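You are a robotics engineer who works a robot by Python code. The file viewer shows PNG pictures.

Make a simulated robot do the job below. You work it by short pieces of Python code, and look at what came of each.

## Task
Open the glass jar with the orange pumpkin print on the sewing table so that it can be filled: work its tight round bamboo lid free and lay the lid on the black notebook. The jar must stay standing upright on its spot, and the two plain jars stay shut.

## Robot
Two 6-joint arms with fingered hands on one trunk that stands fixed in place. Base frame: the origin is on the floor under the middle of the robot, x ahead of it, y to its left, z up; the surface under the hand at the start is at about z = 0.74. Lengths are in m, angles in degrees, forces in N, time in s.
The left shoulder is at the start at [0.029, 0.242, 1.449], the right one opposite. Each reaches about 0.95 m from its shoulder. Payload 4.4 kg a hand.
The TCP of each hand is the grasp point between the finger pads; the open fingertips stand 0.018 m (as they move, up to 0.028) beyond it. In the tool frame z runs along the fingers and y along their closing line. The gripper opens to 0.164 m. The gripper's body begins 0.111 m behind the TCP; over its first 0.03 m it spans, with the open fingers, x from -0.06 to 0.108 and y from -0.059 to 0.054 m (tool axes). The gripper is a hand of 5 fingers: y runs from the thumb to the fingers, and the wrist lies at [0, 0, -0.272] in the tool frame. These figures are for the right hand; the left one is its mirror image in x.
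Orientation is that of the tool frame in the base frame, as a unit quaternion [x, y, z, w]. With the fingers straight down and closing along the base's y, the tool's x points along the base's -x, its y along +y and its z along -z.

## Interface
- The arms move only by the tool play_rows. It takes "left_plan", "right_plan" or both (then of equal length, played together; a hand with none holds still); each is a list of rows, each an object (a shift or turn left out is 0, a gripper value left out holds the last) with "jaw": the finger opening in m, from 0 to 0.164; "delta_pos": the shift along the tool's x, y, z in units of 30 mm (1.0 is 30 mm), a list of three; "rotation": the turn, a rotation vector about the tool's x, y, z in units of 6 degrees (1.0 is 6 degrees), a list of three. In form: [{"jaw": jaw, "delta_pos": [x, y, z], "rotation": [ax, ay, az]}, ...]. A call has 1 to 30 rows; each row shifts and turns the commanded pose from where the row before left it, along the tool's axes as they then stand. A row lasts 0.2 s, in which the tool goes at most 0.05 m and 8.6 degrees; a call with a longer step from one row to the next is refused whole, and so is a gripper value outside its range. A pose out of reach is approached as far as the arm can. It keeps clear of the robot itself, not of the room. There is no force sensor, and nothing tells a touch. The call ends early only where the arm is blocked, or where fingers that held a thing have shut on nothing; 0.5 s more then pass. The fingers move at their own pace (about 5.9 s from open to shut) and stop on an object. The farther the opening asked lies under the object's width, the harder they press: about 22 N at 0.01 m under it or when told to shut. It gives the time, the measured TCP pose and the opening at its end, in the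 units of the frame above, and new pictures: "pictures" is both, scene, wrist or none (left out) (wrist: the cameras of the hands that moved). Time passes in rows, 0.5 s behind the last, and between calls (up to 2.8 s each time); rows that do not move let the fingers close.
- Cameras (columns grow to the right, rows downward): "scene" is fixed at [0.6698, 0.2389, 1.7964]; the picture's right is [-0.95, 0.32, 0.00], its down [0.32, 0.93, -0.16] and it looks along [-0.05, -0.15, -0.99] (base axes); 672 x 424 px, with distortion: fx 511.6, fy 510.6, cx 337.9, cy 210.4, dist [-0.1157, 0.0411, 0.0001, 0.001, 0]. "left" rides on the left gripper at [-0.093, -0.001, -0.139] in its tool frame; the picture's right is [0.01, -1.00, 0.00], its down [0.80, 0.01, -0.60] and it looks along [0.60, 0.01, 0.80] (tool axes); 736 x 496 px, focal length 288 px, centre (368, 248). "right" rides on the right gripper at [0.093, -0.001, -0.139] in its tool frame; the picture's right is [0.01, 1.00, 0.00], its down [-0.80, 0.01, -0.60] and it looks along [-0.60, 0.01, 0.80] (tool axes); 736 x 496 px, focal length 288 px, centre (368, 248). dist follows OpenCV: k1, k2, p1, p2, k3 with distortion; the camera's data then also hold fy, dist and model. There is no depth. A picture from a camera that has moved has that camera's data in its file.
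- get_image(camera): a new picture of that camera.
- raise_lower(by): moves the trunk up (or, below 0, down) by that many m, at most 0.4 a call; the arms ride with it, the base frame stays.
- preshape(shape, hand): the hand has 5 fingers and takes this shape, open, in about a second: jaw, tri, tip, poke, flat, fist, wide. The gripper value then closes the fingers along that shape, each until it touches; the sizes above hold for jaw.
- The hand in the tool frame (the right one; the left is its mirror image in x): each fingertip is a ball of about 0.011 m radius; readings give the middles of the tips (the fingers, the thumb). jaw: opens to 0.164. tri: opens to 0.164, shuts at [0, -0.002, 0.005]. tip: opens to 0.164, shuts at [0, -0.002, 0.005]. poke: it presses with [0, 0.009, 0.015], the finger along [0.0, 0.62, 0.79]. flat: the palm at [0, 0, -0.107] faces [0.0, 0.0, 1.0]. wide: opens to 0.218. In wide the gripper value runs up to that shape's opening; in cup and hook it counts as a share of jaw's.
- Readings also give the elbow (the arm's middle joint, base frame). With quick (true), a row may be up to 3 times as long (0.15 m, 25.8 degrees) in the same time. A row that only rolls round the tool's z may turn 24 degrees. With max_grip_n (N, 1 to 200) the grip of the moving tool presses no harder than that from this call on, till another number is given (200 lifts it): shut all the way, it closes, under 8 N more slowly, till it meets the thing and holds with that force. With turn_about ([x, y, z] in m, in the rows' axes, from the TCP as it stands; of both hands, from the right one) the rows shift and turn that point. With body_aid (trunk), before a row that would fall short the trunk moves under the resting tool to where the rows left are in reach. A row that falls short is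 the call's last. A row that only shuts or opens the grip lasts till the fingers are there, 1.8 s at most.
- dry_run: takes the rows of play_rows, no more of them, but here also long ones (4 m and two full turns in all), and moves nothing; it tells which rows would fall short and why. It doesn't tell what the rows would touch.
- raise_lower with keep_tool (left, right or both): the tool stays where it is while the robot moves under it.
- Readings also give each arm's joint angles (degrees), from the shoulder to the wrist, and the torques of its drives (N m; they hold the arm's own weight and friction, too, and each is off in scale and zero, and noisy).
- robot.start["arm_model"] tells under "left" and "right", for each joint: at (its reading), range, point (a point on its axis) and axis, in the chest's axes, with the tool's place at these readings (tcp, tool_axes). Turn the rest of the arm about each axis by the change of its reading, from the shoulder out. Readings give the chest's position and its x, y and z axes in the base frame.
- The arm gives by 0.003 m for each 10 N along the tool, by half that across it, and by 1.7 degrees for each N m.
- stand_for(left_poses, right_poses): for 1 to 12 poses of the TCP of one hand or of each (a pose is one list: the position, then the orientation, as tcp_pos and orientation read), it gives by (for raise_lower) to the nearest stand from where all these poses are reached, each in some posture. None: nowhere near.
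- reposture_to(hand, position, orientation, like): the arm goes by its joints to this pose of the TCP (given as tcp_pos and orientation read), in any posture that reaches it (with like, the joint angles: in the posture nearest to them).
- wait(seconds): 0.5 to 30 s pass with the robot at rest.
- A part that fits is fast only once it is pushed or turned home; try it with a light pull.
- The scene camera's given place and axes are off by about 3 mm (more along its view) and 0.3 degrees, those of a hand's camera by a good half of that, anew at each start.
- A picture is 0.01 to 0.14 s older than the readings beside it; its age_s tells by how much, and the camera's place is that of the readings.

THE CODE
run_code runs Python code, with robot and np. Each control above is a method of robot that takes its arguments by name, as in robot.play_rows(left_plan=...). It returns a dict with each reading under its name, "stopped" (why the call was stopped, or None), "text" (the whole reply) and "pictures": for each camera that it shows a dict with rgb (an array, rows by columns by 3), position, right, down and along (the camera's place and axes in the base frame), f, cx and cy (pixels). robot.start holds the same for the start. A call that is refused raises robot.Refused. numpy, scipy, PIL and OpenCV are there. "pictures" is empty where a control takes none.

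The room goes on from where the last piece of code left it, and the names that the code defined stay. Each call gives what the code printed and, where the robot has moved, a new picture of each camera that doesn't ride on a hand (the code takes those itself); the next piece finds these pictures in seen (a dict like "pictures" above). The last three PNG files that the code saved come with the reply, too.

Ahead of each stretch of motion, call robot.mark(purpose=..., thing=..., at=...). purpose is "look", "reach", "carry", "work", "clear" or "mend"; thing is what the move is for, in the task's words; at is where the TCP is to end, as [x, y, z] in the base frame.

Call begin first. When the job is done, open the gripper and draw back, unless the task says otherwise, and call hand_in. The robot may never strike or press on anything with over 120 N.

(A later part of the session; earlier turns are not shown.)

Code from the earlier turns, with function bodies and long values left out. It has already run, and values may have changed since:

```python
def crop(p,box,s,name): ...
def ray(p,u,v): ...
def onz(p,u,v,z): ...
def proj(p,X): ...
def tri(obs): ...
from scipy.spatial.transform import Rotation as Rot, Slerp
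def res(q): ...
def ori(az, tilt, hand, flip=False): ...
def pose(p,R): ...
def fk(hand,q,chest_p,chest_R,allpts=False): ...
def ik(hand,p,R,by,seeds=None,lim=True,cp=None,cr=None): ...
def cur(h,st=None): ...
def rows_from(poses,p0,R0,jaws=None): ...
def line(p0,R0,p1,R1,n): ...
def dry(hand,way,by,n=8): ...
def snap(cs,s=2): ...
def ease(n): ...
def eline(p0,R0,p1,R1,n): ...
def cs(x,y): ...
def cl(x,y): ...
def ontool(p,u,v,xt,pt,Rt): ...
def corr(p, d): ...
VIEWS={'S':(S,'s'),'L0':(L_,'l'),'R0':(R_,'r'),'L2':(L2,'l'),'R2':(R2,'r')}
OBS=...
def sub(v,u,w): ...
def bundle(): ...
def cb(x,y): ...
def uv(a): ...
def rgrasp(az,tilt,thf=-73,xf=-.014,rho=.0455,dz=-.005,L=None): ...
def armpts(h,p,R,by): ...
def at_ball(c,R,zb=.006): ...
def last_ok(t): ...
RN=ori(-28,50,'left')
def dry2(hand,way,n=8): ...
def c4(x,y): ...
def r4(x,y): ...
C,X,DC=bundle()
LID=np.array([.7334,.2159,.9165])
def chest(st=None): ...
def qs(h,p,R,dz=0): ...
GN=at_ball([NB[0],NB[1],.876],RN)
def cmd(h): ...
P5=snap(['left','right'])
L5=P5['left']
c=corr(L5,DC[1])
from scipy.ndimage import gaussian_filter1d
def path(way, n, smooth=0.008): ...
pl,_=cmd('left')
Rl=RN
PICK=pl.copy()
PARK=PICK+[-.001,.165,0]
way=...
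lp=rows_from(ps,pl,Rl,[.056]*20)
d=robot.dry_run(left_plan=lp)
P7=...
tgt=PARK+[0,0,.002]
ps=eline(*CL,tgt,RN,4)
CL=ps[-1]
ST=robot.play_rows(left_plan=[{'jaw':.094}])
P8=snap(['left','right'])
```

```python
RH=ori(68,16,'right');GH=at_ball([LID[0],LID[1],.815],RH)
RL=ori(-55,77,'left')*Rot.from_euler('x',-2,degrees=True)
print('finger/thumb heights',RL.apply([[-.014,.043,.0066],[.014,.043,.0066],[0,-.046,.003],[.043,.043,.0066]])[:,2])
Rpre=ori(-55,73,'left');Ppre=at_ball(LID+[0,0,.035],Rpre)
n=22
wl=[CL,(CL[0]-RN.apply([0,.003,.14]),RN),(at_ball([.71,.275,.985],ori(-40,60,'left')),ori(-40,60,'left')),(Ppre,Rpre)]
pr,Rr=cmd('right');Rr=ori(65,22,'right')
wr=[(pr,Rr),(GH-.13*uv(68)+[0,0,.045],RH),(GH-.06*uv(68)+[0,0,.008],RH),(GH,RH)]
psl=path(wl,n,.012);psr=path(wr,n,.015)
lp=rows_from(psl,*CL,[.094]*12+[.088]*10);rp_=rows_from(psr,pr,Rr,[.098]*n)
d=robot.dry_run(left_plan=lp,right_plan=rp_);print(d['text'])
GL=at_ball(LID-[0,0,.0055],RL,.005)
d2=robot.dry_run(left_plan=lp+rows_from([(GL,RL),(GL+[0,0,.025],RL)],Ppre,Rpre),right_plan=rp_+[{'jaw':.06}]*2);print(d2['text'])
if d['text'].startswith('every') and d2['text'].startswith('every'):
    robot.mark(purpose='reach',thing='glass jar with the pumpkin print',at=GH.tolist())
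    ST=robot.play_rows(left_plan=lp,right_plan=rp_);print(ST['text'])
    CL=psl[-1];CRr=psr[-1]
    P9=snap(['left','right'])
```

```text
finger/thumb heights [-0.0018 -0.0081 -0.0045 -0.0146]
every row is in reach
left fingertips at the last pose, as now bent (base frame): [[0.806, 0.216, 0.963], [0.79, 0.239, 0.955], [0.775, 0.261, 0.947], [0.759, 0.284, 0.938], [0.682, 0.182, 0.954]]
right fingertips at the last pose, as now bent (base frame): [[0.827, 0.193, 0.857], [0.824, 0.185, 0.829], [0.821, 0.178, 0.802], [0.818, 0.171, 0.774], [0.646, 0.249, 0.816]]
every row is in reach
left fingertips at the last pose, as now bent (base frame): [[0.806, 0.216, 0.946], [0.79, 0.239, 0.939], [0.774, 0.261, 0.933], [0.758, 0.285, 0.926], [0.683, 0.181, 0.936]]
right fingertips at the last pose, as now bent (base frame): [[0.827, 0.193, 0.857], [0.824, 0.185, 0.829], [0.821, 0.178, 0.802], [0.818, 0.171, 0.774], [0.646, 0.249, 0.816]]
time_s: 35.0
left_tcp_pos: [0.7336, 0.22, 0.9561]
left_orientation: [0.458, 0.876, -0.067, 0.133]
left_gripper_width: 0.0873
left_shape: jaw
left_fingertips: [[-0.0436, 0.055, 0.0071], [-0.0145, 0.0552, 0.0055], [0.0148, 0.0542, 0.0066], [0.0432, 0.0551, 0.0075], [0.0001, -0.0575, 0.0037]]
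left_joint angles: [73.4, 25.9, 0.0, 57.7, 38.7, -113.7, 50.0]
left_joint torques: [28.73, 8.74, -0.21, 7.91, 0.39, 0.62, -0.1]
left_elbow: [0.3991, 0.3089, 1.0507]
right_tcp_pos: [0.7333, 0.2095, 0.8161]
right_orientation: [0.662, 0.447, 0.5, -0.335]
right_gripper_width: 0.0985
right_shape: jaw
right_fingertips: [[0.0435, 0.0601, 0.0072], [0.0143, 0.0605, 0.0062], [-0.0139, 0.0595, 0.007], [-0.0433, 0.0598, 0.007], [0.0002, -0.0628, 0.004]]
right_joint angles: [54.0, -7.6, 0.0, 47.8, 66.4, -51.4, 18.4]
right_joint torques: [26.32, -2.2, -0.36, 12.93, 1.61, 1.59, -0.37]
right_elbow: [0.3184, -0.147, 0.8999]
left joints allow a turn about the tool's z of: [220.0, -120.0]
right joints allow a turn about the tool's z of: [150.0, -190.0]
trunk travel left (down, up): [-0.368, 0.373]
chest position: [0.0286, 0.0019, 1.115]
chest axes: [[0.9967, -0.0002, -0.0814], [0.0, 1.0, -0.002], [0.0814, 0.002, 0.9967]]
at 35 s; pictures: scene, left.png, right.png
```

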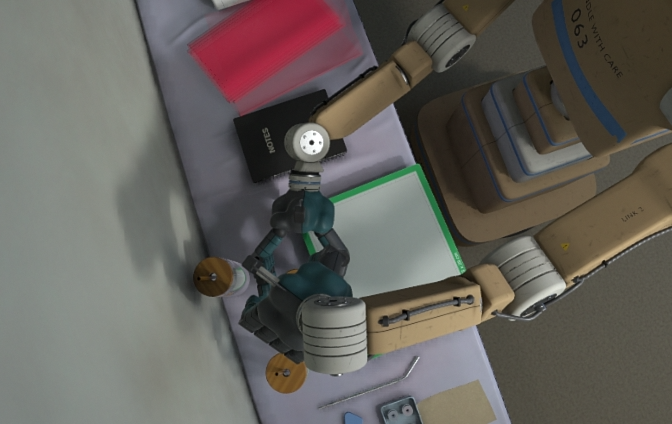

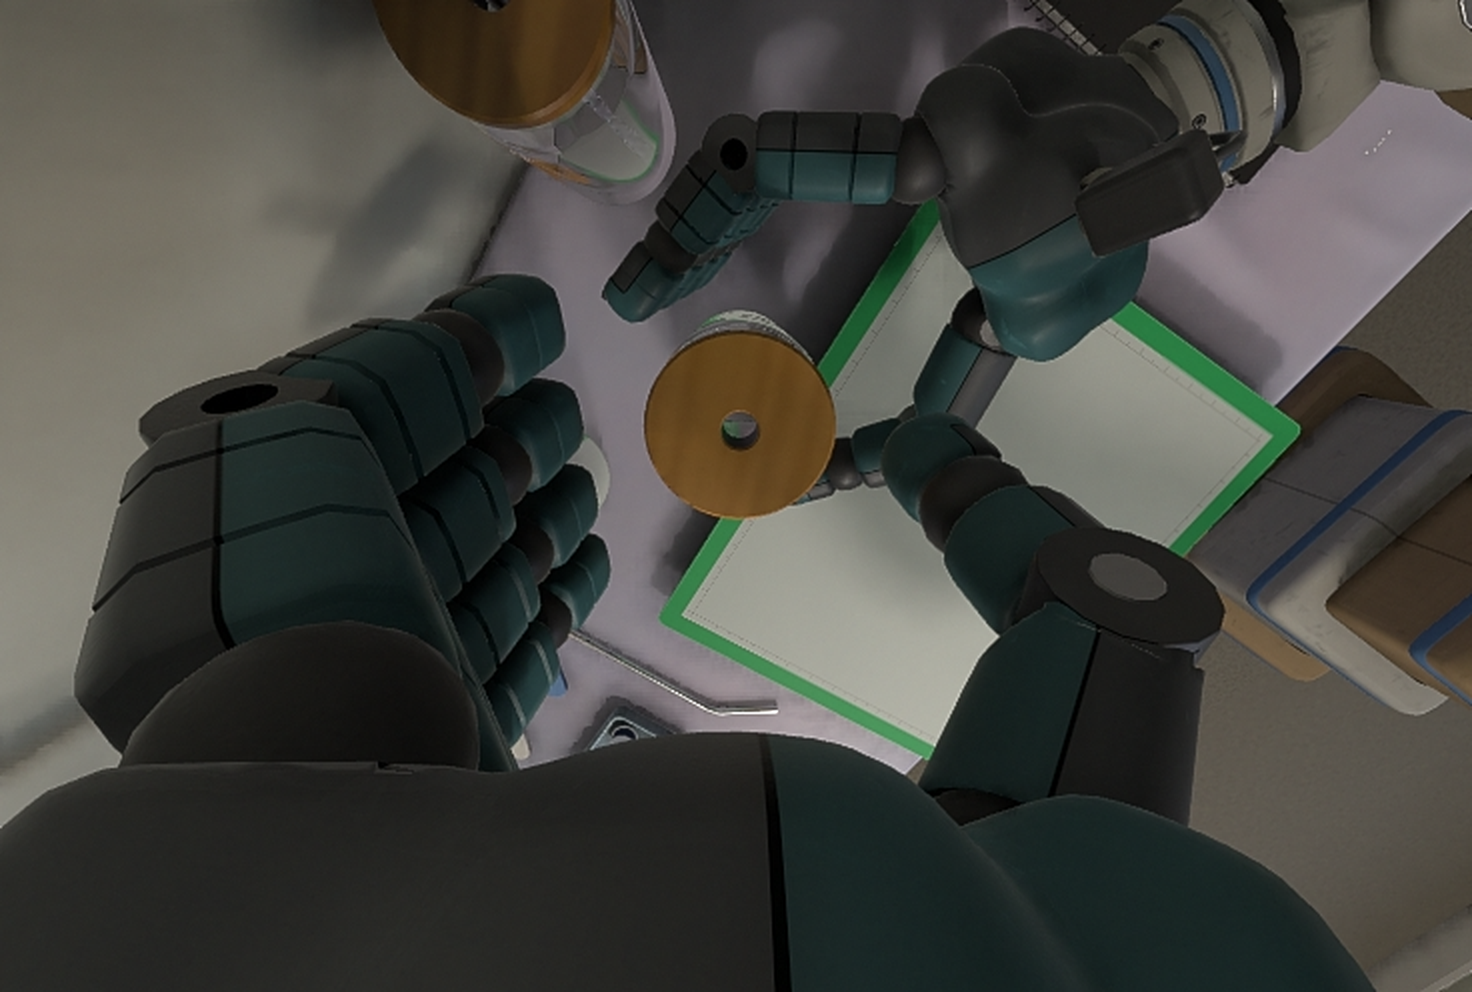

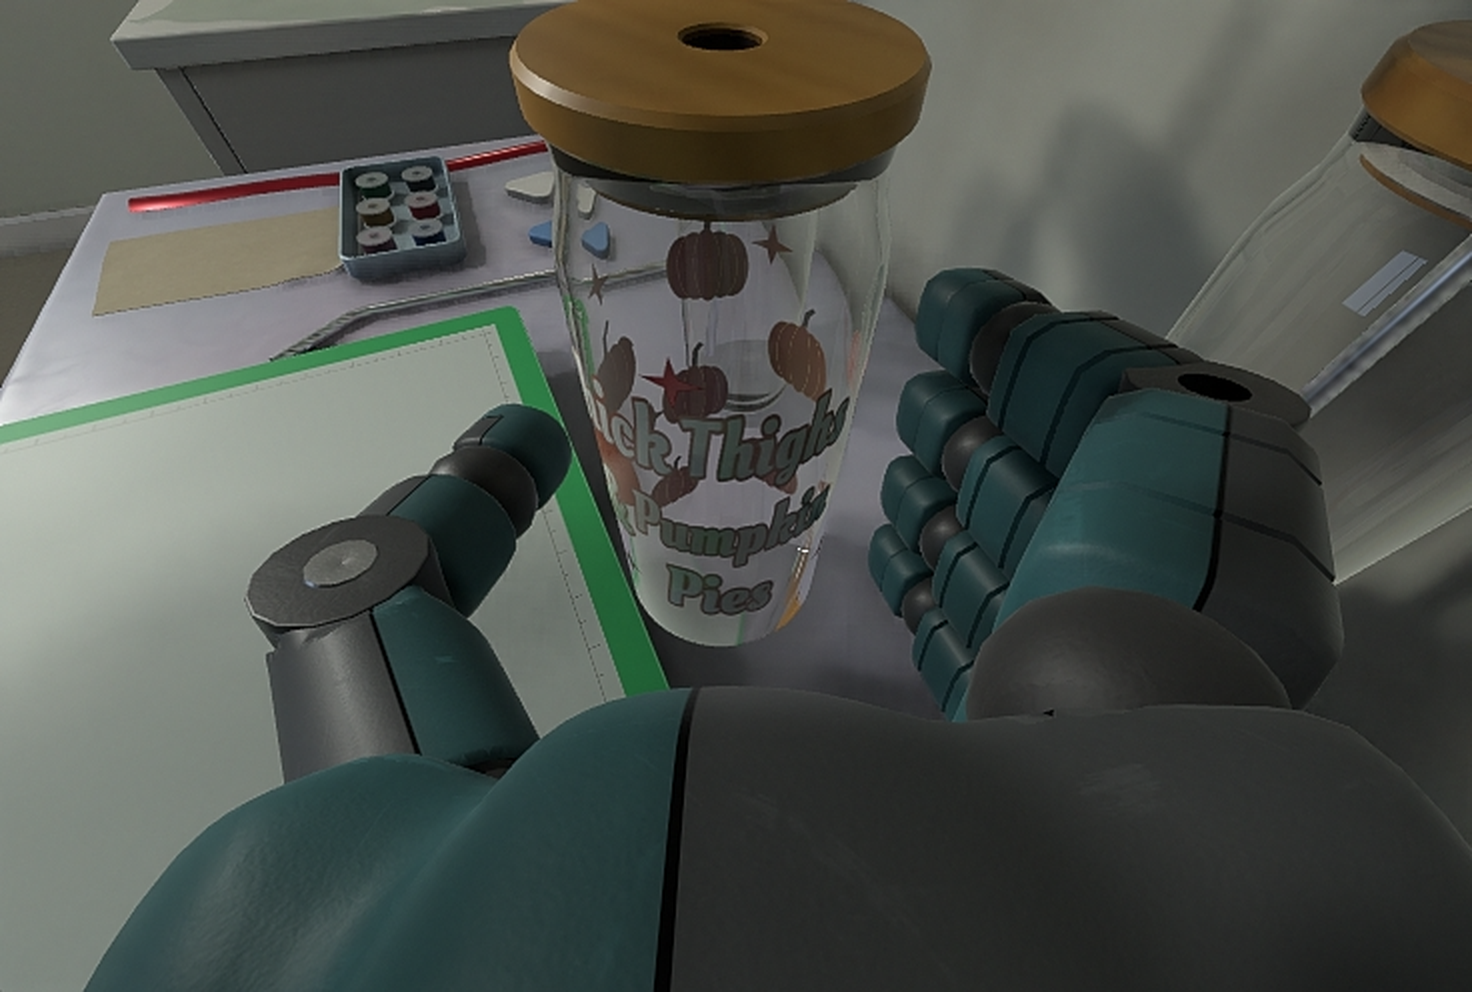

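```python
L9=P9['left'];R9=P9['right']
for k,p,t in [('L5',L5,'l'),('L7',P7['left'],'l'),('L8',P8['left'],'l'),('L9',L9,'l'),('R9',R9,'r')]: VIEWS[k]=(p,t)
h=lambda x,y:(x/2-.5,y/2-.5)
OBS['lid']+=[('L7',*h(1312,412)),('L8',*h(1358,405)),('L9',*h(740.5,429.5)),('R9',*h(724,36))]
OBS['n1']+=[('L5',*h(731,441))];OBS['n2']+=[('L5',*h(702,127))];OBS['s1']+=[('L5',*h(740,308))]
OBS['m2']+=[sub('L9',341.5,307),sub('R9',247,162)];OBS['m3']+=[sub('L9',635.5,216)]
OBS['b1']+=[sub('L5',681,109)]
C,X,DC=bundle()
for n in X:print(n,X[n],[(v,(proj(C[v],X[n])[0]-[u,w]).round(1).tolist()) for v,u,w in OBS[n]])
for hn,p,k in [('left',L9,'L9'),('right',R9,'R9')]:
    # lid in the hand's frame, with the mount correction only
    c=C[k];B=np.stack([c['right'],c['down'],c['along']],1);loc=B.T@(X['lid']-c['position'])
    m=corr(p,DC[1 if hn=='left' else 2]);W=m['position']+np.stack([m['right'],m['down'],m['along']],1)@loc
    print(hn,'lid as this hand sees it',W,'cmd',cmd(hn)[0],'read',cur(hn)[0])
print(CL[0],CRr[0])
c=C['R9'];z=X['lid'][2]
for name,a in [('rim l',(510,65)),('rim r',(932,65)),('neck l',(550,160)),('neck r',(890,165)),('sh l',(555,260)),('sh r',(889,265))]:
    d=ray(c,*h(*a));n=np.cross(d,[0,0,1]);n/=np.linalg.norm(n);t=(X['lid']-c['position'])[:2]@d[:2]/(d[:2]@d[:2]);print(name,(X['lid']-c['position'])@n,'z',c['position'][2]+t*d[2]-z)
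for name,a,r in [('top edge',(720,117),.033),('chamfer',(720,131),.0343),('low edge',(720,182),.0343),('plug',(720,220),.028)]:
    d=ray(c,*h(*a));D=np.linalg.norm((X['lid']-c['position'])[:2])-r;print(name,c['position'][2]+d[2]/np.linalg.norm(d[:2])*D-z)
crop(R9,(240,0,480,140),6,'a.png')
```

```text
cost 16.817703601989336 cam [[ 0.0007  0.001   0.0018 -0.0084  0.0015  0.0012]
 [-0.0002 -0.0007 -0.0007  0.001   0.0011 -0.0002]
 [ 0.0004  0.0013 -0.0045 -0.0017  0.0058  0.0007]]
lid [0.7334 0.2159 0.9169] [('S', [-0.2, -0.1]), ('L2', [0.2, 0.1]), ('L4', [0.1, -0.0]), ('R4', [-0.0, -0.1]), ('L7', [0.0, 0.0]), ('L8', [-0.0, -0.0]), ('L9', [-0.1, -0.0]), ('R9', [-0.0, -0.0])]
n1 [0.7963 0.1796 0.9167] [('S', [-0.2, -0.4]), ('L2', [0.1, -0.2]), ('L4', [0.1, 0.1]), ('R4', [-0.0, 0.0]), ('L5', [-0.2, -0.0])]
n2 [0.8651 0.1495 0.9168] [('S', [-0.1, -0.1]), ('L2', [-0.1, -0.0]), ('L4', [-0.2, -0.1]), ('R4', [-0.1, 0.0]), ('L5', [0.1, 0.0])]
s1 [0.8045 0.1724 0.9689] [('S', [0.3, 0.1]), ('L2', [-0.0, 0.1]), ('L4', [-0.1, -0.0]), ('R4', [-0.1, 0.0]), ('L5', [0.1, -0.1])]
s2 [0.8761 0.1505 0.9688] [('S', [0.2, 0.1]), ('L2', [0.0, -0.0]), ('R4', [0.2, 0.0])]
m1 [0.6898 0.0746 0.7667] [('S', [0.1, -0.4]), ('L2', [-0.0, 0.2]), ('R0', [0.1, -0.0]), ('R2', [0.0, 0.2]), ('R4', [0.1, 0.0])]
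m2 [0.6733 0.3766 0.7669] [('S', [-0.2, -0.0]), ('L2', [0.0, 0.1]), ('R0', [0.0, 0.0]), ('R2', [0.1, -0.1]), ('L4', [0.1, -0.1]), ('R4', [0.5, 0.1]), ('L9', [0.0, 0.1]), ('R9', [-0.1, -0.0])]
m3 [0.4379 0.0612 0.7673] [('S', [0.3, 0.1]), ('L2', [-0.1, -0.0]), ('L0', [0.0, -0.0]), ('L9', [0.1, -0.1])]
m4 [0.4208 0.3628 0.7652] [('S', [0.0, 0.1]), ('L0', [0.0, -0.1]), ('R4', [-0.1, 0.1])]
b1 [ 0.7635 -0.1756  0.7527] [('S', [-2.1, 1.4]), ('L2', [0.1, 0.1]), ('R0', [0.1, -0.1]), ('R2', [-0.1, -0.2]), ('L4', [0.1, -0.1]), ('L5', [0.1, 0.1])]
b2 [ 0.557  -0.1754  0.7525] [('S', [0.3, -0.0]), ('L2', [-0.1, -0.4]), ('R0', [-0.3, 0.2]), ('R2', [0.1, -0.1]), ('L4', [-0.1, 0.3])]
left lid as this hand sees it [0.7334 0.2159 0.9167] cmd [0.7332 0.2185 0.9571] read [0.7336 0.22   0.9561]
right lid as this hand sees it [0.7339 0.2157 0.9165] cmd [0.7339 0.2103 0.8171] read [0.7333 0.2095 0.8161]
[0.7336 0.2182 0.9572] [0.7326 0.21   0.8167]
rim l 0.03419465432394433 z -0.0015904737316019268
rim r -0.033589276049515136 z -0.0006188757584358884
neck l 0.03142483528709132 z -0.01577071053753487
neck r -0.030558139637137244 z -0.01590294465182318
sh l 0.03469813680450448 z -0.03340671847917698
sh r -0.03460714510715637 z -0.03367761937003966
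top edge -2.041351250103851e-05
chamfer -0.001149667369079399
low edge -0.007436391565765255
plug -0.01594020637037996
at 35 s; pictures: scene, a.png
```

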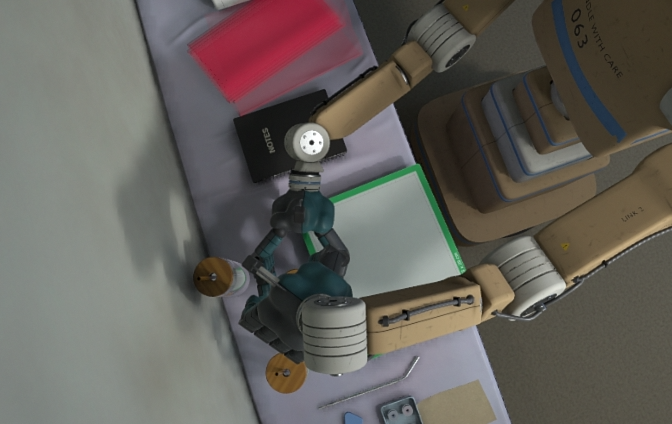

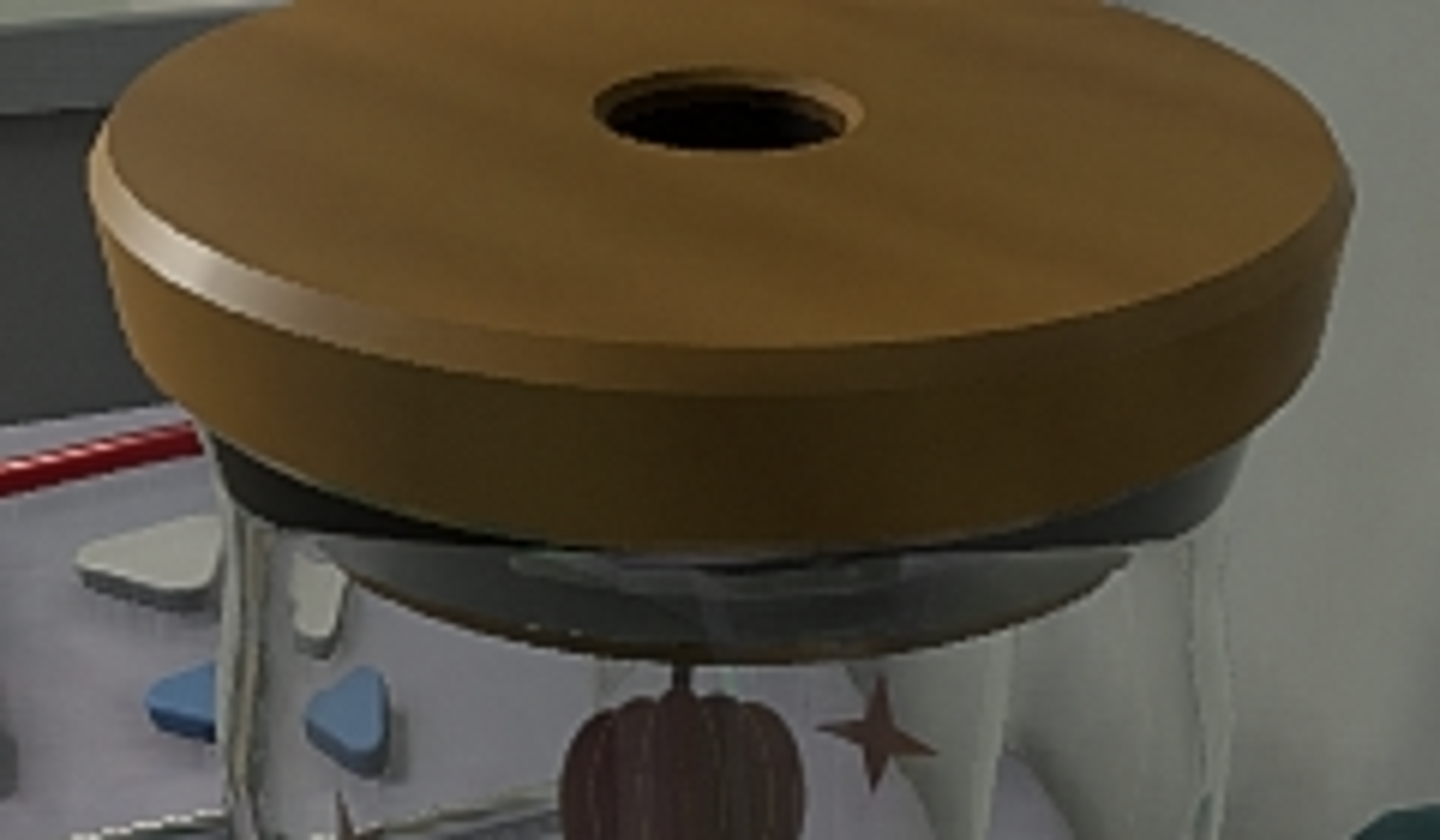

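```python
LID=np.array([.7334,.2159,.9168])
GL=at_ball(LID-[0,0,.005],RL,.005)
n=8
psl=eline(*CL,GL,RL,n);GH2=CRr[0]+RH.apply([0,-.002,0])
psr=eline(*CRr,GH2,RH,3)+[(GH2,RH)]*(n-3)
robot.mark(purpose='reach',thing='bamboo lid of the pumpkin jar',at=GL.tolist())
ST=robot.play_rows(left_plan=rows_from(psl,*CL,[.08]*n),right_plan=rows_from(psr,*CRr,[.048]*n),max_grip_n=200);print(ST['text'])
CL=psl[-1];CRr=psr[-1]
pl,Rl=cur('left');print(pl+Rl.apply(ST['left_fingertips'])-LID)
P10=snap(['left','right'])
```

```text
time_s: 36.9
left_tcp_pos: [0.733, 0.2184, 0.9164]
left_orientation: [0.459, 0.881, -0.037, 0.108]
left_gripper_width: 0.0795
left_shape: jaw
left_fingertips: [[-0.0434, 0.0505, 0.0063], [-0.0139, 0.0511, 0.007], [0.014, 0.051, 0.0068], [0.0428, 0.0514, 0.0063], [0.0, -0.0543, 0.0028]]
left_joint angles: [70.6, 22.8, 0.0, 58.7, 32.0, -112.9, 48.6]
left_joint torques: [28.61, 8.79, -0.27, 8.81, 0.15, 0.43, -0.1]
left_elbow: [0.3971, 0.298, 1.0314]
right_tcp_pos: [0.7327, 0.2107, 0.8167]
right_orientation: [0.66, 0.447, 0.501, -0.337]
right_gripper_width: 0.0633
right_shape: jaw
right_fingertips: [[0.0433, 0.0415, 0.0071], [0.0138, 0.0413, 0.0069], [-0.0132, 0.041, 0.0065], [-0.0432, 0.0415, 0.0072], [0.0001, -0.0486, 0.0032]]
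right_joint angles: [53.8, -7.8, 0.0, 48.1, 66.2, -51.4, 18.6]
right_joint torques: [25.02, -1.37, -0.24, 12.61, 1.48, 1.37, -0.3]
right_elbow: [0.3206, -0.1461, 0.9009]
left joints allow a turn about the tool's z of: [220.0, -120.0]
right joints allow a turn about the tool's z of: [150.0, -190.0]
trunk travel left (down, up): [-0.368, 0.373]
chest position: [0.0287, 0.0017, 1.115]
chest axes: [[0.9967, -0.0001, -0.0814], [-0.0001, 1.0, -0.0018], [0.0814, 0.0018, 0.9967]]
[[ 0.0659 -0.0042  0.0049]
 [ 0.0502  0.0196 -0.0024]
 [ 0.0345  0.042  -0.0084]
 [ 0.0188  0.0653 -0.0144]
 [-0.0443 -0.0292 -0.005 ]]
at 37 s; pictures: scene, left.png, right.png
```

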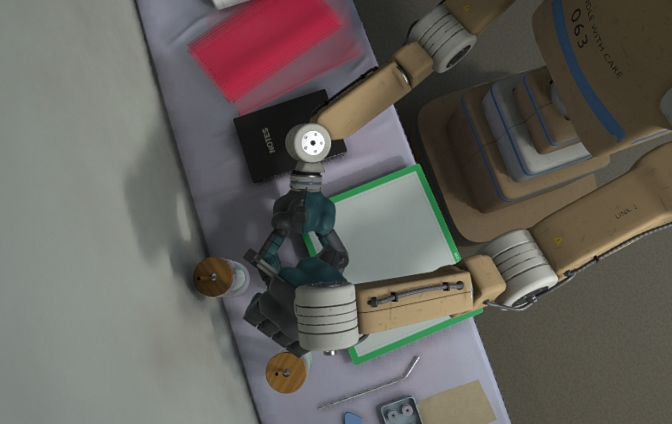

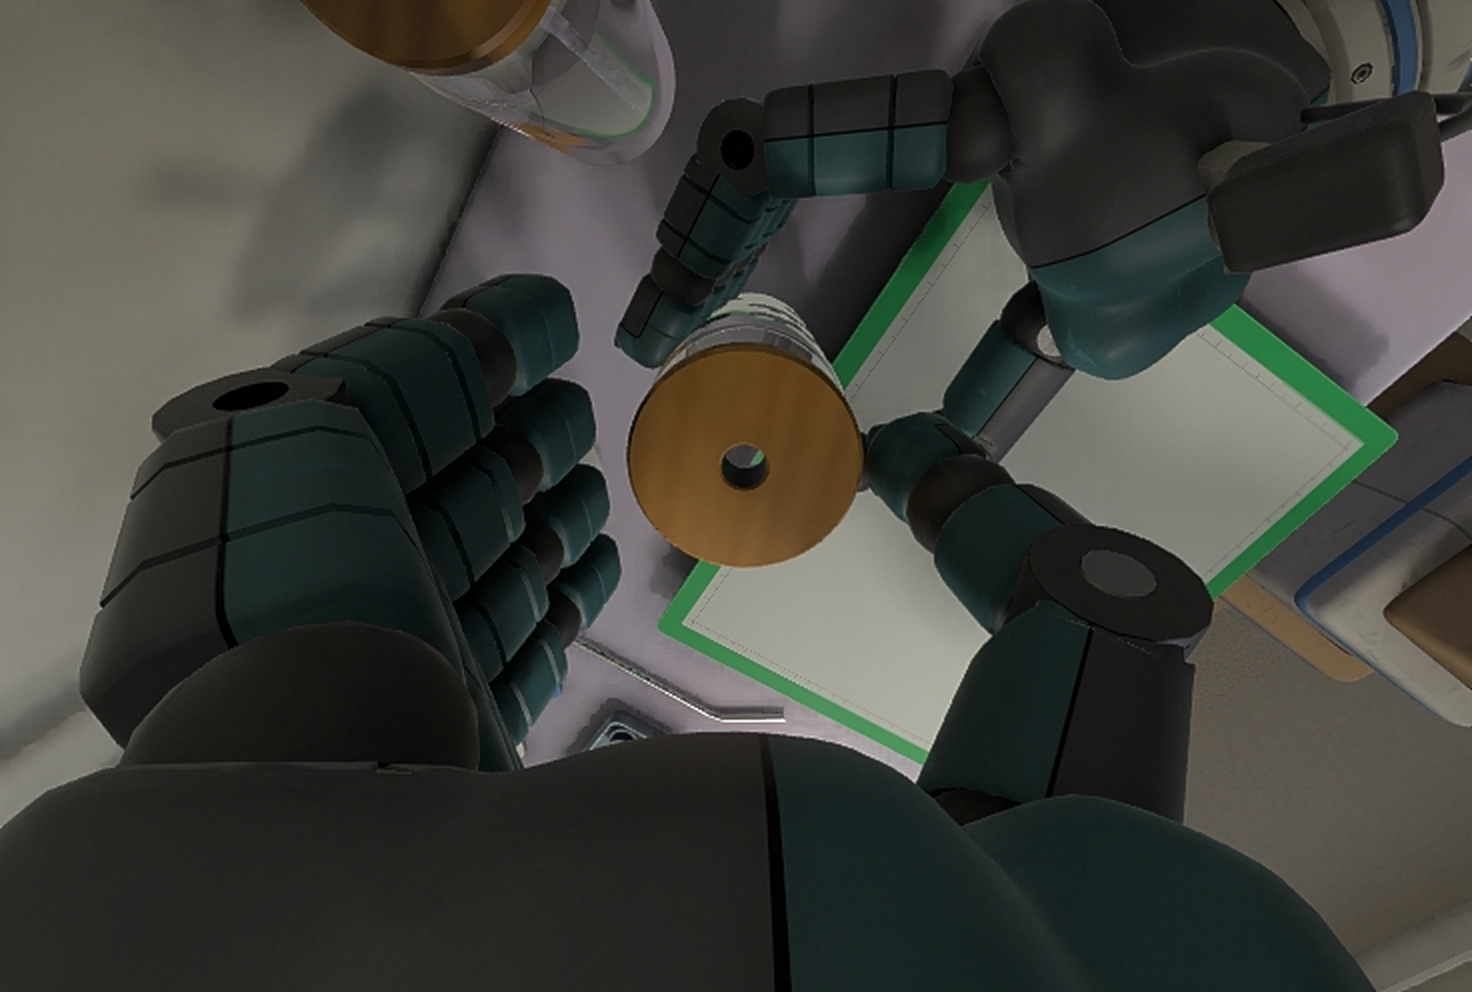

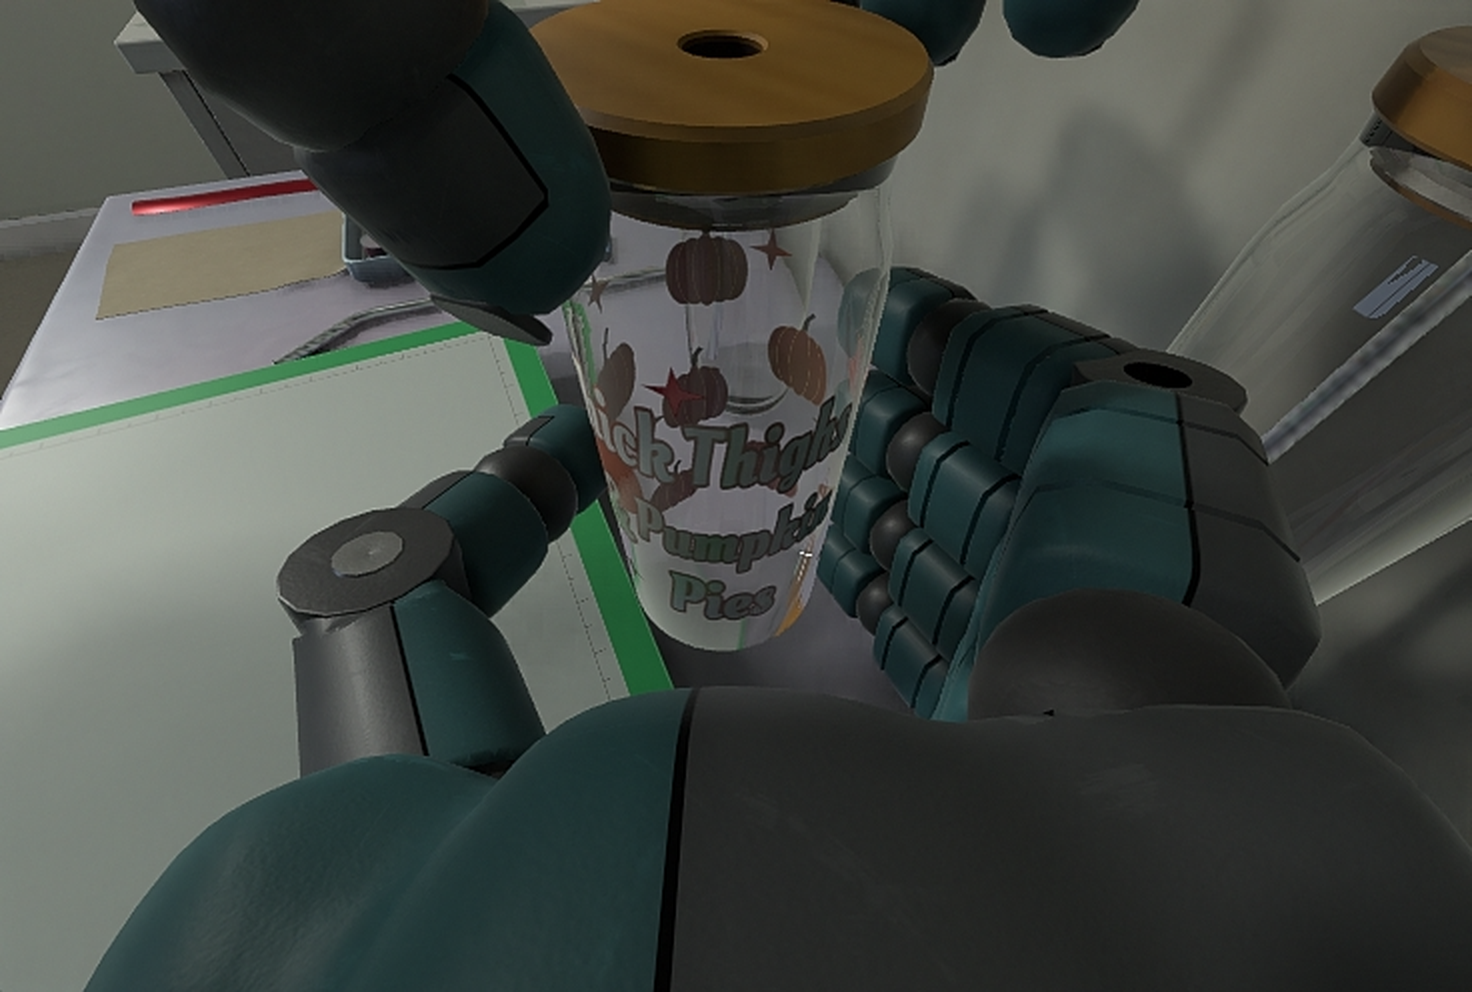

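```python
GL2=CL[0]+RL.apply([0,-.003,0])+[0,0,-.0003]
lp=rows_from([(GL2,RL)],*CL,[.076])+[{'jaw':.046},{'jaw':.046}]
ST=robot.play_rows(left_plan=lp);print(ST['text']);CL=(GL2,RL)
pl,Rl=cur('left');print(pl+Rl.apply(ST['left_fingertips'])-LID)
P11=snap(['left','right']);ST11=ST
```

```text
time_s: 38.4
left_tcp_pos: [0.7313, 0.2172, 0.9169]
left_orientation: [0.459, 0.881, -0.037, 0.108]
left_gripper_width: 0.0602
left_shape: jaw
left_fingertips: [[-0.0431, 0.0425, 0.0065], [-0.0141, 0.0421, 0.0069], [0.014, 0.0416, 0.0068], [0.0433, 0.0432, 0.0072], [0.0003, -0.0438, 0.0031]]
left_joint angles: [70.3, 22.7, 0.0, 59.4, 32.0, -113.1, 49.0]
left_joint torques: [29.57, 8.92, -0.76, 8.51, -0.15, 1.0, 0.03]
left_elbow: [0.3947, 0.3009, 1.0228]
right_tcp_pos: [0.7332, 0.2108, 0.8176]
right_orientation: [0.663, 0.446, 0.5, -0.336]
right_gripper_width: 0.0628
right_shape: jaw
right_fingertips: [[0.0433, 0.0415, 0.0071], [0.0138, 0.0413, 0.0069], [-0.0132, 0.041, 0.0065], [-0.0432, 0.0415, 0.0072], [0.0001, -0.0486, 0.0032]]
right_joint angles: [54.0, -7.8, 0.0, 48.0, 66.0, -51.4, 19.0]
right_joint torques: [23.68, -2.02, -0.4, 12.75, 1.23, 1.06, -0.43]
right_elbow: [0.3201, -0.1439, 0.9023]
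left joints allow a turn about the tool's z of: [220.0, -120.0]
trunk travel left (down, up): [-0.368, 0.373]
chest position: [0.0287, 0.0018, 1.115]
chest axes: [[0.9967, -0.0001, -0.0814], [0.0, 1.0, -0.0019], [0.0814, 0.0019, 0.9967]]
[[ 0.0576 -0.0098  0.0049]
 [ 0.0412  0.0131 -0.002 ]
 [ 0.0252  0.0353 -0.0083]
 [ 0.0103  0.0597 -0.0152]
 [-0.0376 -0.0242 -0.0045]]
at 38 s; pictures: scene, left.png, right.png
```

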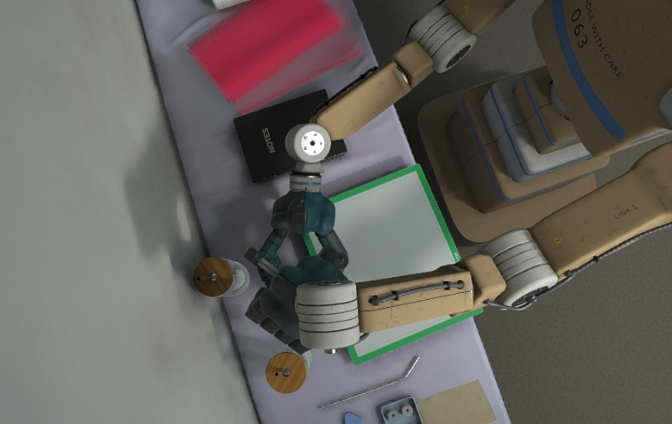

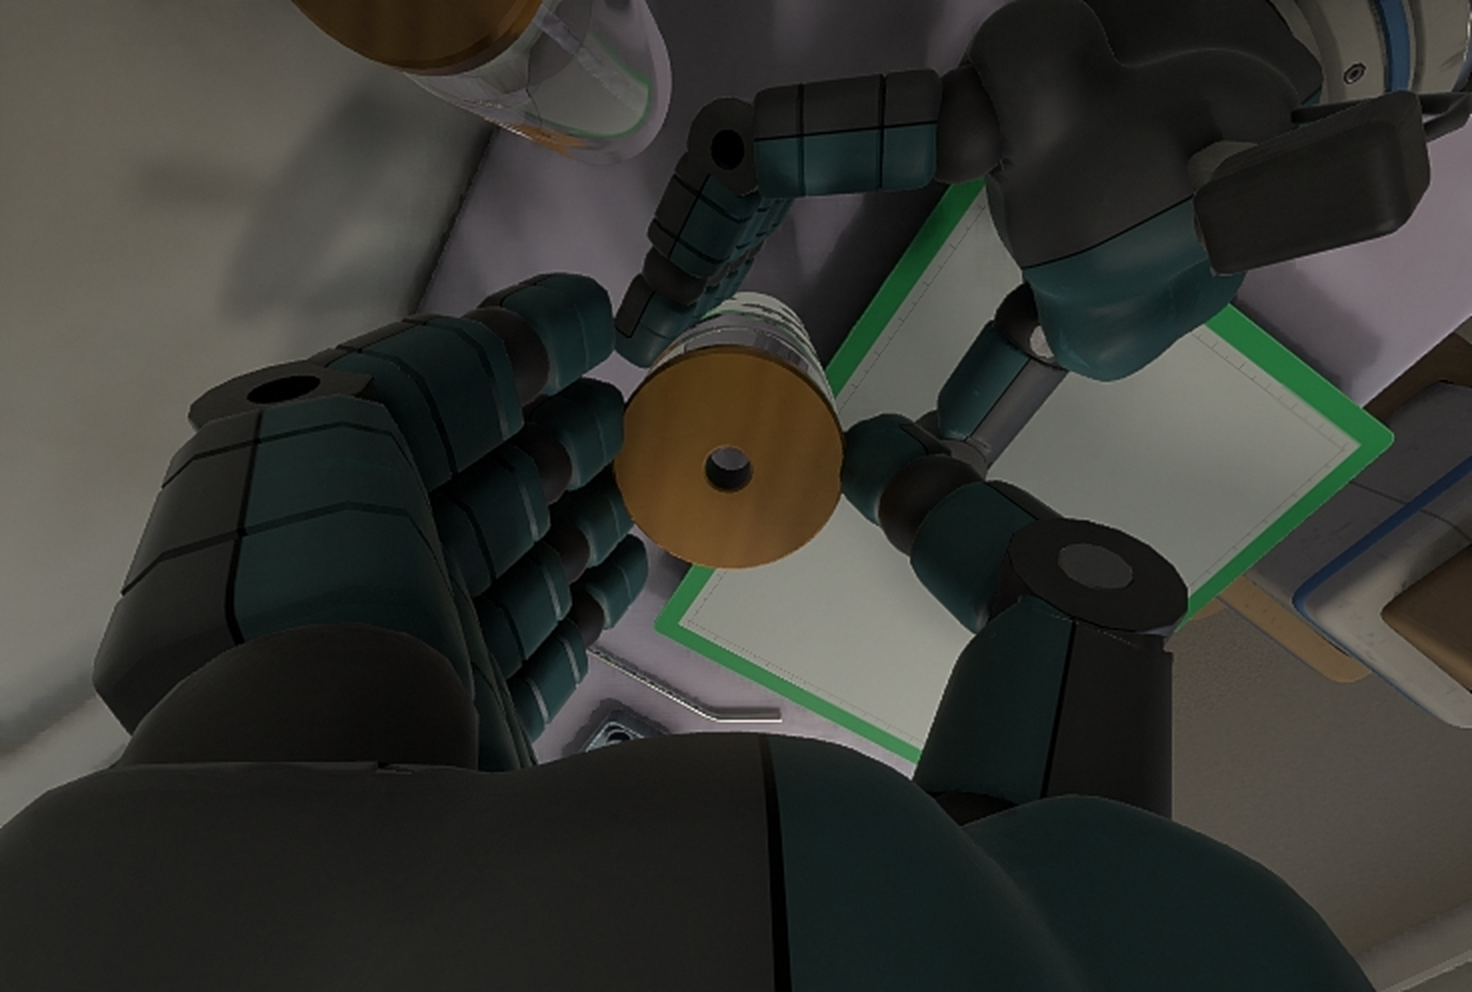

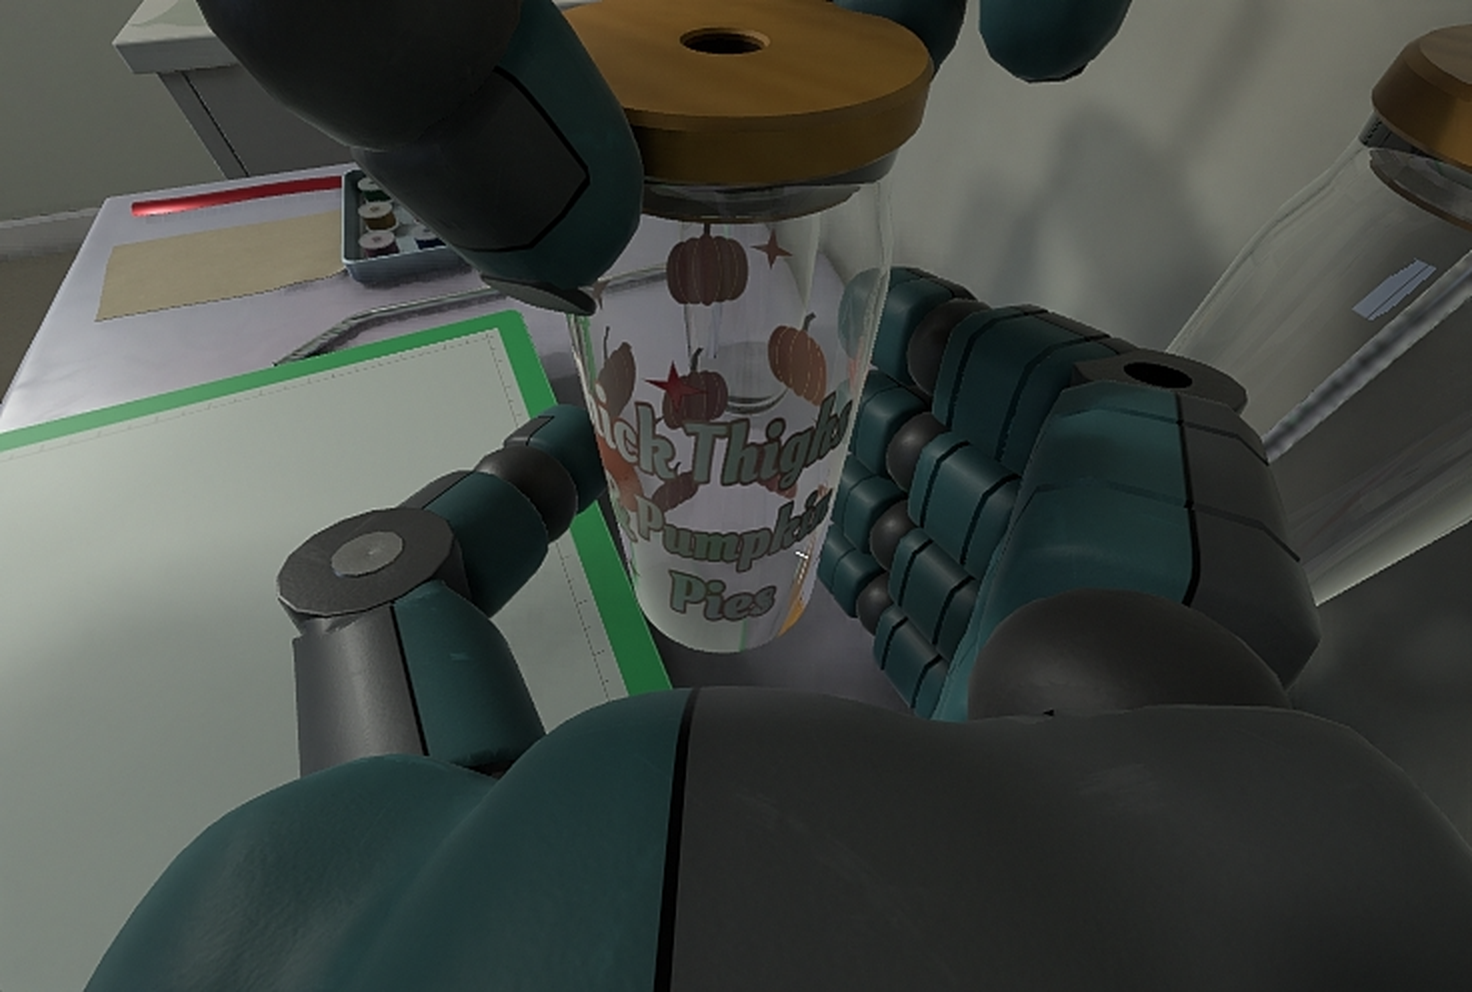

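```python
def tw(a,dz):
    Z=Rot.from_euler('z',a,degrees=True);return LID+Z.apply(GL2-LID)+[0,0,dz],Z*RL
ang=[3,7,10,9,5,0,-5,-9,-10,-8]
ps=[tw(a,.001*(i+1)) for i,a in enumerate(ang)]
lp=rows_from(ps,*CL)
d=robot.dry_run(left_plan=lp);print(d['text'])
if d['text'].startswith('every'):
    robot.mark(purpose='work',thing='bamboo lid of the pumpkin jar',at=ps[-1][0].tolist())
    ST=robot.play_rows(left_plan=lp);print(ST['text']);CL=ps[-1]
    P12=snap(['left','right'])
```

```text
every row is in reach
left fingertips at the last pose, as now bent (base frame): [[0.788, 0.197, 0.931], [0.776, 0.222, 0.925], [0.763, 0.247, 0.918], [0.751, 0.272, 0.912], [0.693, 0.196, 0.922]]
time_s: 40.9
left_tcp_pos: [0.7309, 0.2169, 0.9282]
left_orientation: [0.519, 0.847, -0.042, 0.108]
left_gripper_width: 0.0601
left_shape: jaw
left_fingertips: [[-0.0431, 0.0425, 0.0065], [-0.0141, 0.0421, 0.0069], [0.014, 0.0416, 0.0068], [0.0433, 0.0432, 0.0072], [0.0003, -0.0438, 0.0031]]
left_joint angles: [72.2, 23.4, 0.0, 56.8, 33.5, -113.6, 40.7]
left_joint torques: [29.26, 8.84, 0.3, 8.34, 0.27, 0.49, -0.03]
left_elbow: [0.3988, 0.2974, 1.0385]
right_tcp_pos: [0.7318, 0.2106, 0.8167]
right_orientation: [0.661, 0.447, 0.501, -0.336]
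right_gripper_width: 0.0629
right_shape: jaw
right_fingertips: [[0.0433, 0.0415, 0.0071], [0.0138, 0.0413, 0.0069], [-0.0132, 0.041, 0.0065], [-0.0432, 0.0415, 0.0072], [-0.0003, -0.0468, 0.003]]
right_joint angles: [53.8, -7.8, 0.0, 48.2, 66.1, -51.5, 18.6]
right_joint torques: [24.69, -1.46, -0.16, 12.46, 1.12, 1.48, -0.29]
right_elbow: [0.318, -0.1449, 0.8987]
left joints allow a turn about the tool's z of: [210.0, -130.0]
trunk travel left (down, up): [-0.368, 0.373]
chest position: [0.0284, 0.0016, 1.115]
chest axes: [[0.9967, -0.0002, -0.0811], [0.0, 1.0, -0.0017], [0.0811, 0.0017, 0.9967]]
at 41 s; pictures: scene, left.png, right.png
```

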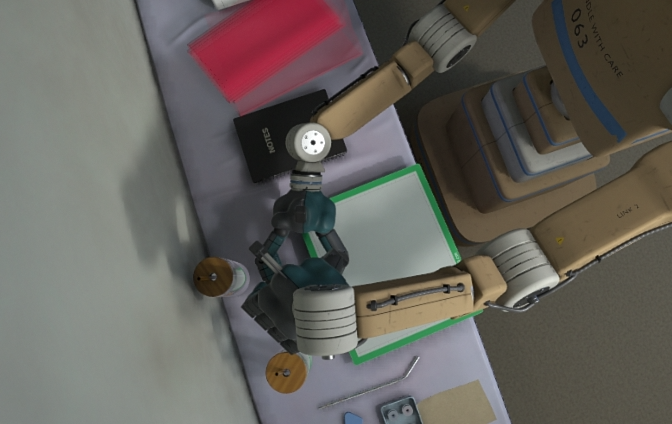

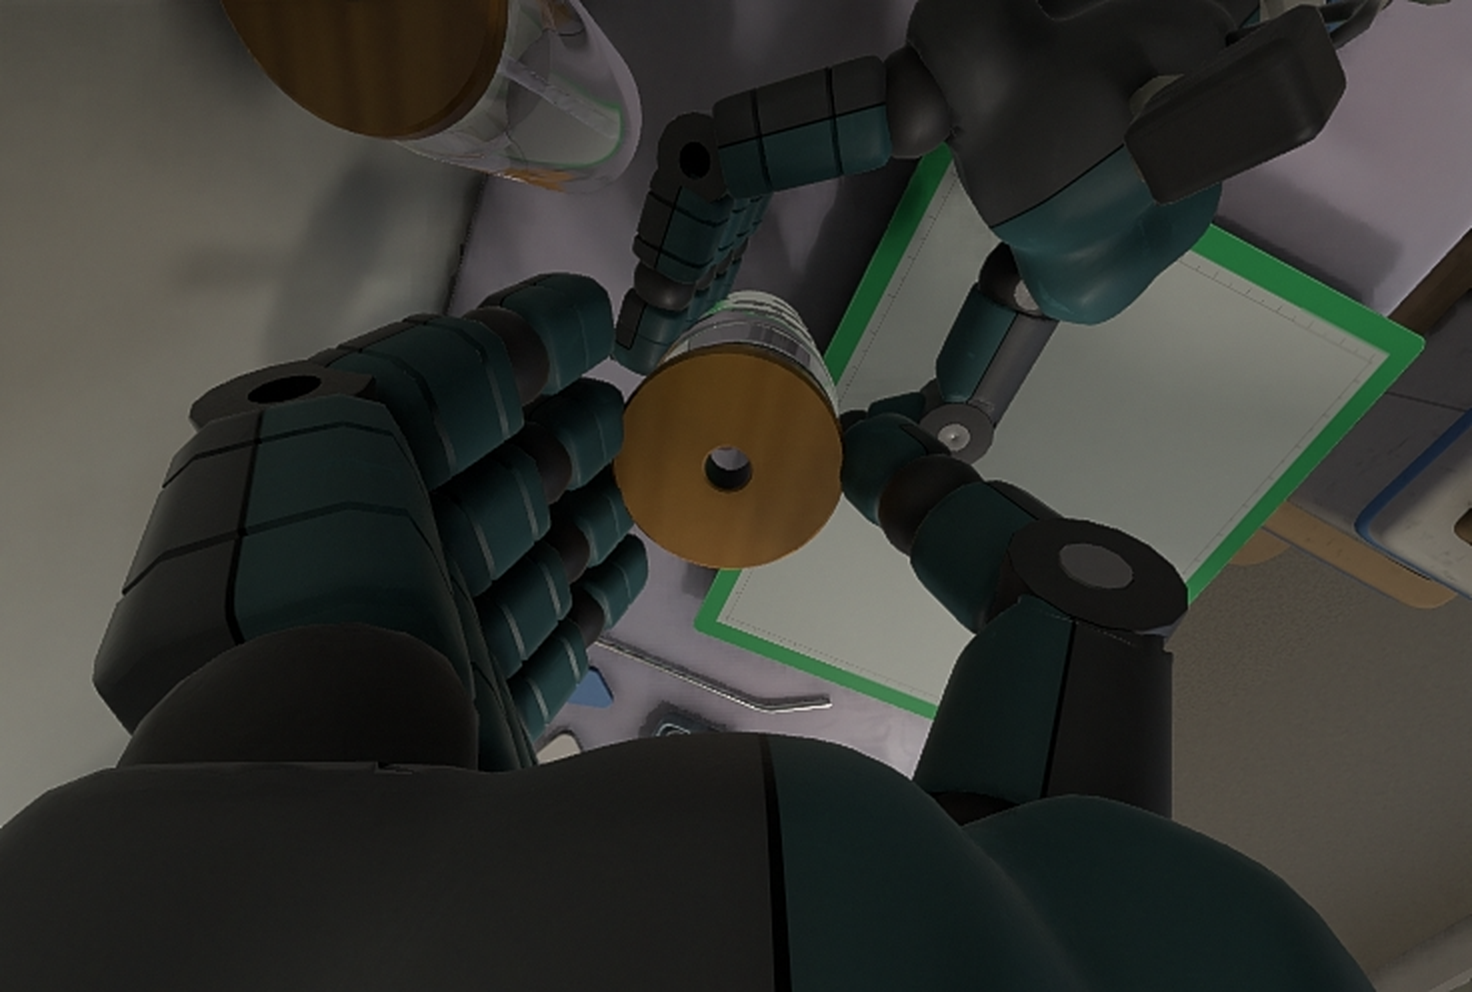

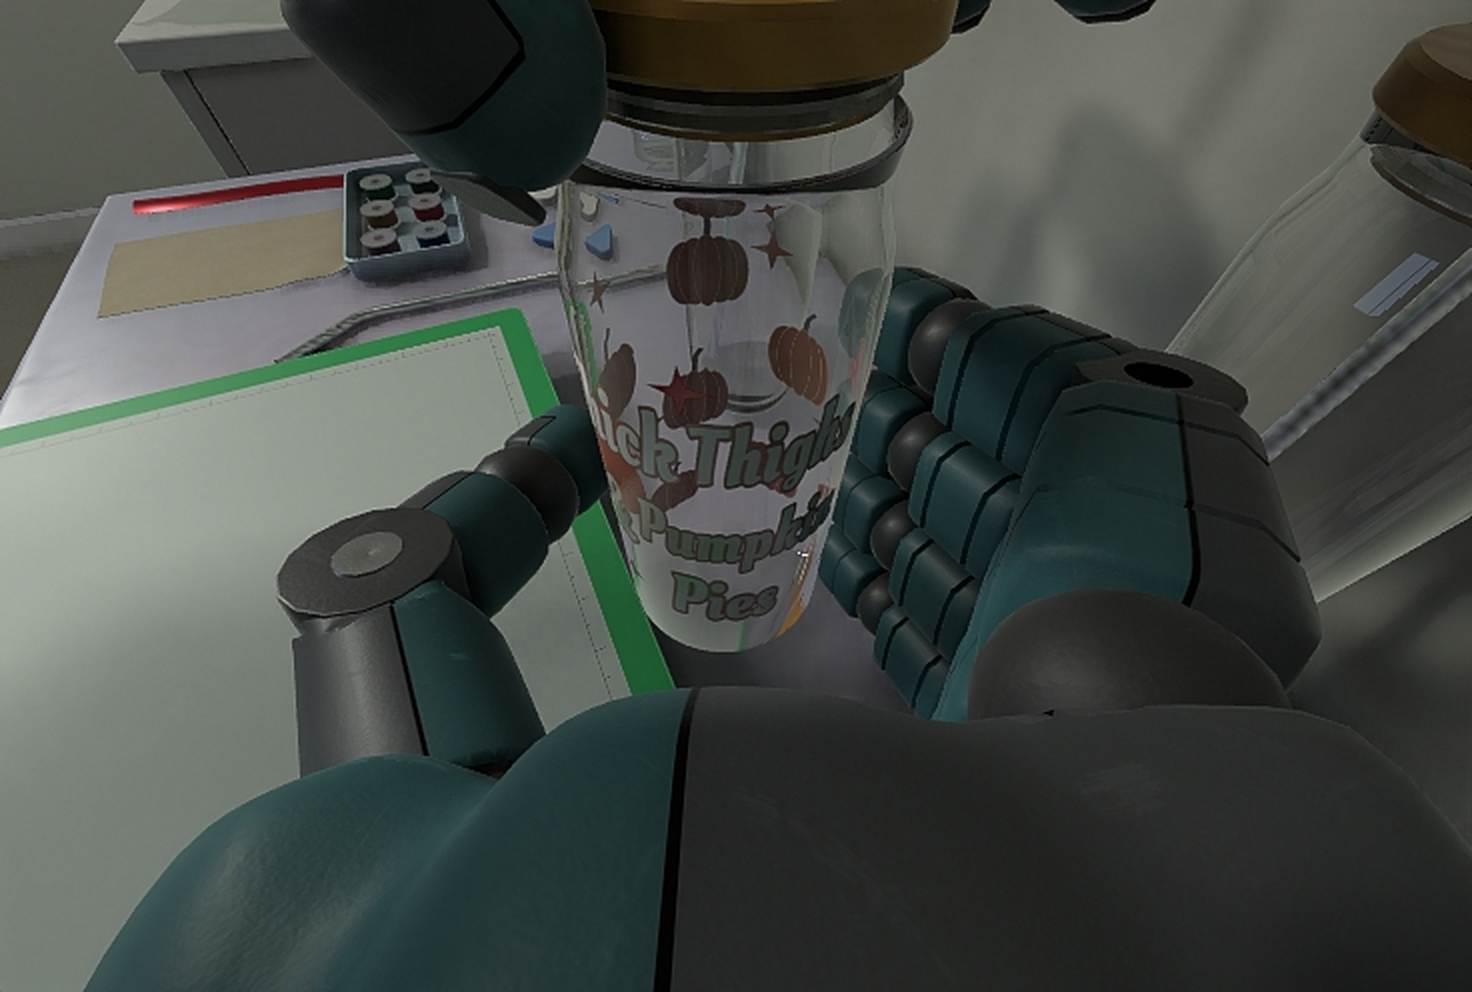

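```python
print('machine',[onz(C['R0'],*a) for a in [(113,45,.82),(154,150,.745),(72,175,1.0)]])
LT=RL.inv().apply(LID-GL2)  # lid top centre in the left tool frame
def lpose(c,az,tilt):
    R=ori(az,tilt,'left')*Rot.from_euler('x',-2,degrees=True);return np.array(c)-R.apply(LT),R
UP=lpose(LID+[0,0,.05],-63,71)
n1=7;psl1=eline(*CL,*UP,n1)
REST=(np.array([.53,-.22,.94]),ori(50,20,'right'))
wr=[CRr,(CRr[0]-.09*uv(68)+[0,0,.015],RH),(np.array([.63,-.05,.89]),ori(60,18,'right')),REST]
for x,y in [(.66,-.10),(.675,-.10),(.675,-.09),(.69,-.09)]:
  for tilt in [78,81,84]:
    o=[]
    for az in [-50,-60,-70,-80,-90]:
        T=lpose([x,y,.78],az,tilt)
        a=rows_from([UP]*4+line(*UP,*lpose([.72,.08,.94],-65,70),3)+line(*lpose([.72,.08,.94],-65,70),*lpose([x,y+.02,.83],az,tilt-3),3)+[T],*CL)
        b=rows_from(wr[1:]+[REST]*(len(a)-3),*CRr)
        if robot.dry_run(left_plan=a,right_plan=b)['text'].startswith('every'):o.append(az)
    print(x,y,tilt,o)
```

```text
machine [array([ 0.5907, -0.3851,  0.82  ]), array([ 0.7325, -0.4443,  0.745 ]), array([ 0.6671, -0.3305,  1.    ])]
0.66 -0.1 78 [-90]
0.66 -0.1 81 []
0.66 -0.1 84 []
0.675 -0.1 78 [-80, -90]
0.675 -0.1 81 [-90]
0.675 -0.1 84 []
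0.675 -0.09 78 [-70, -80, -90]
0.675 -0.09 81 [-80, -90]
0.675 -0.09 84 [-90]
0.69 -0.09 78 [-60, -70, -80, -90]
0.69 -0.09 81 [-60, -70, -80, -90]
0.69 -0.09 84 [-80]
at 41 s; pictures: scene
```

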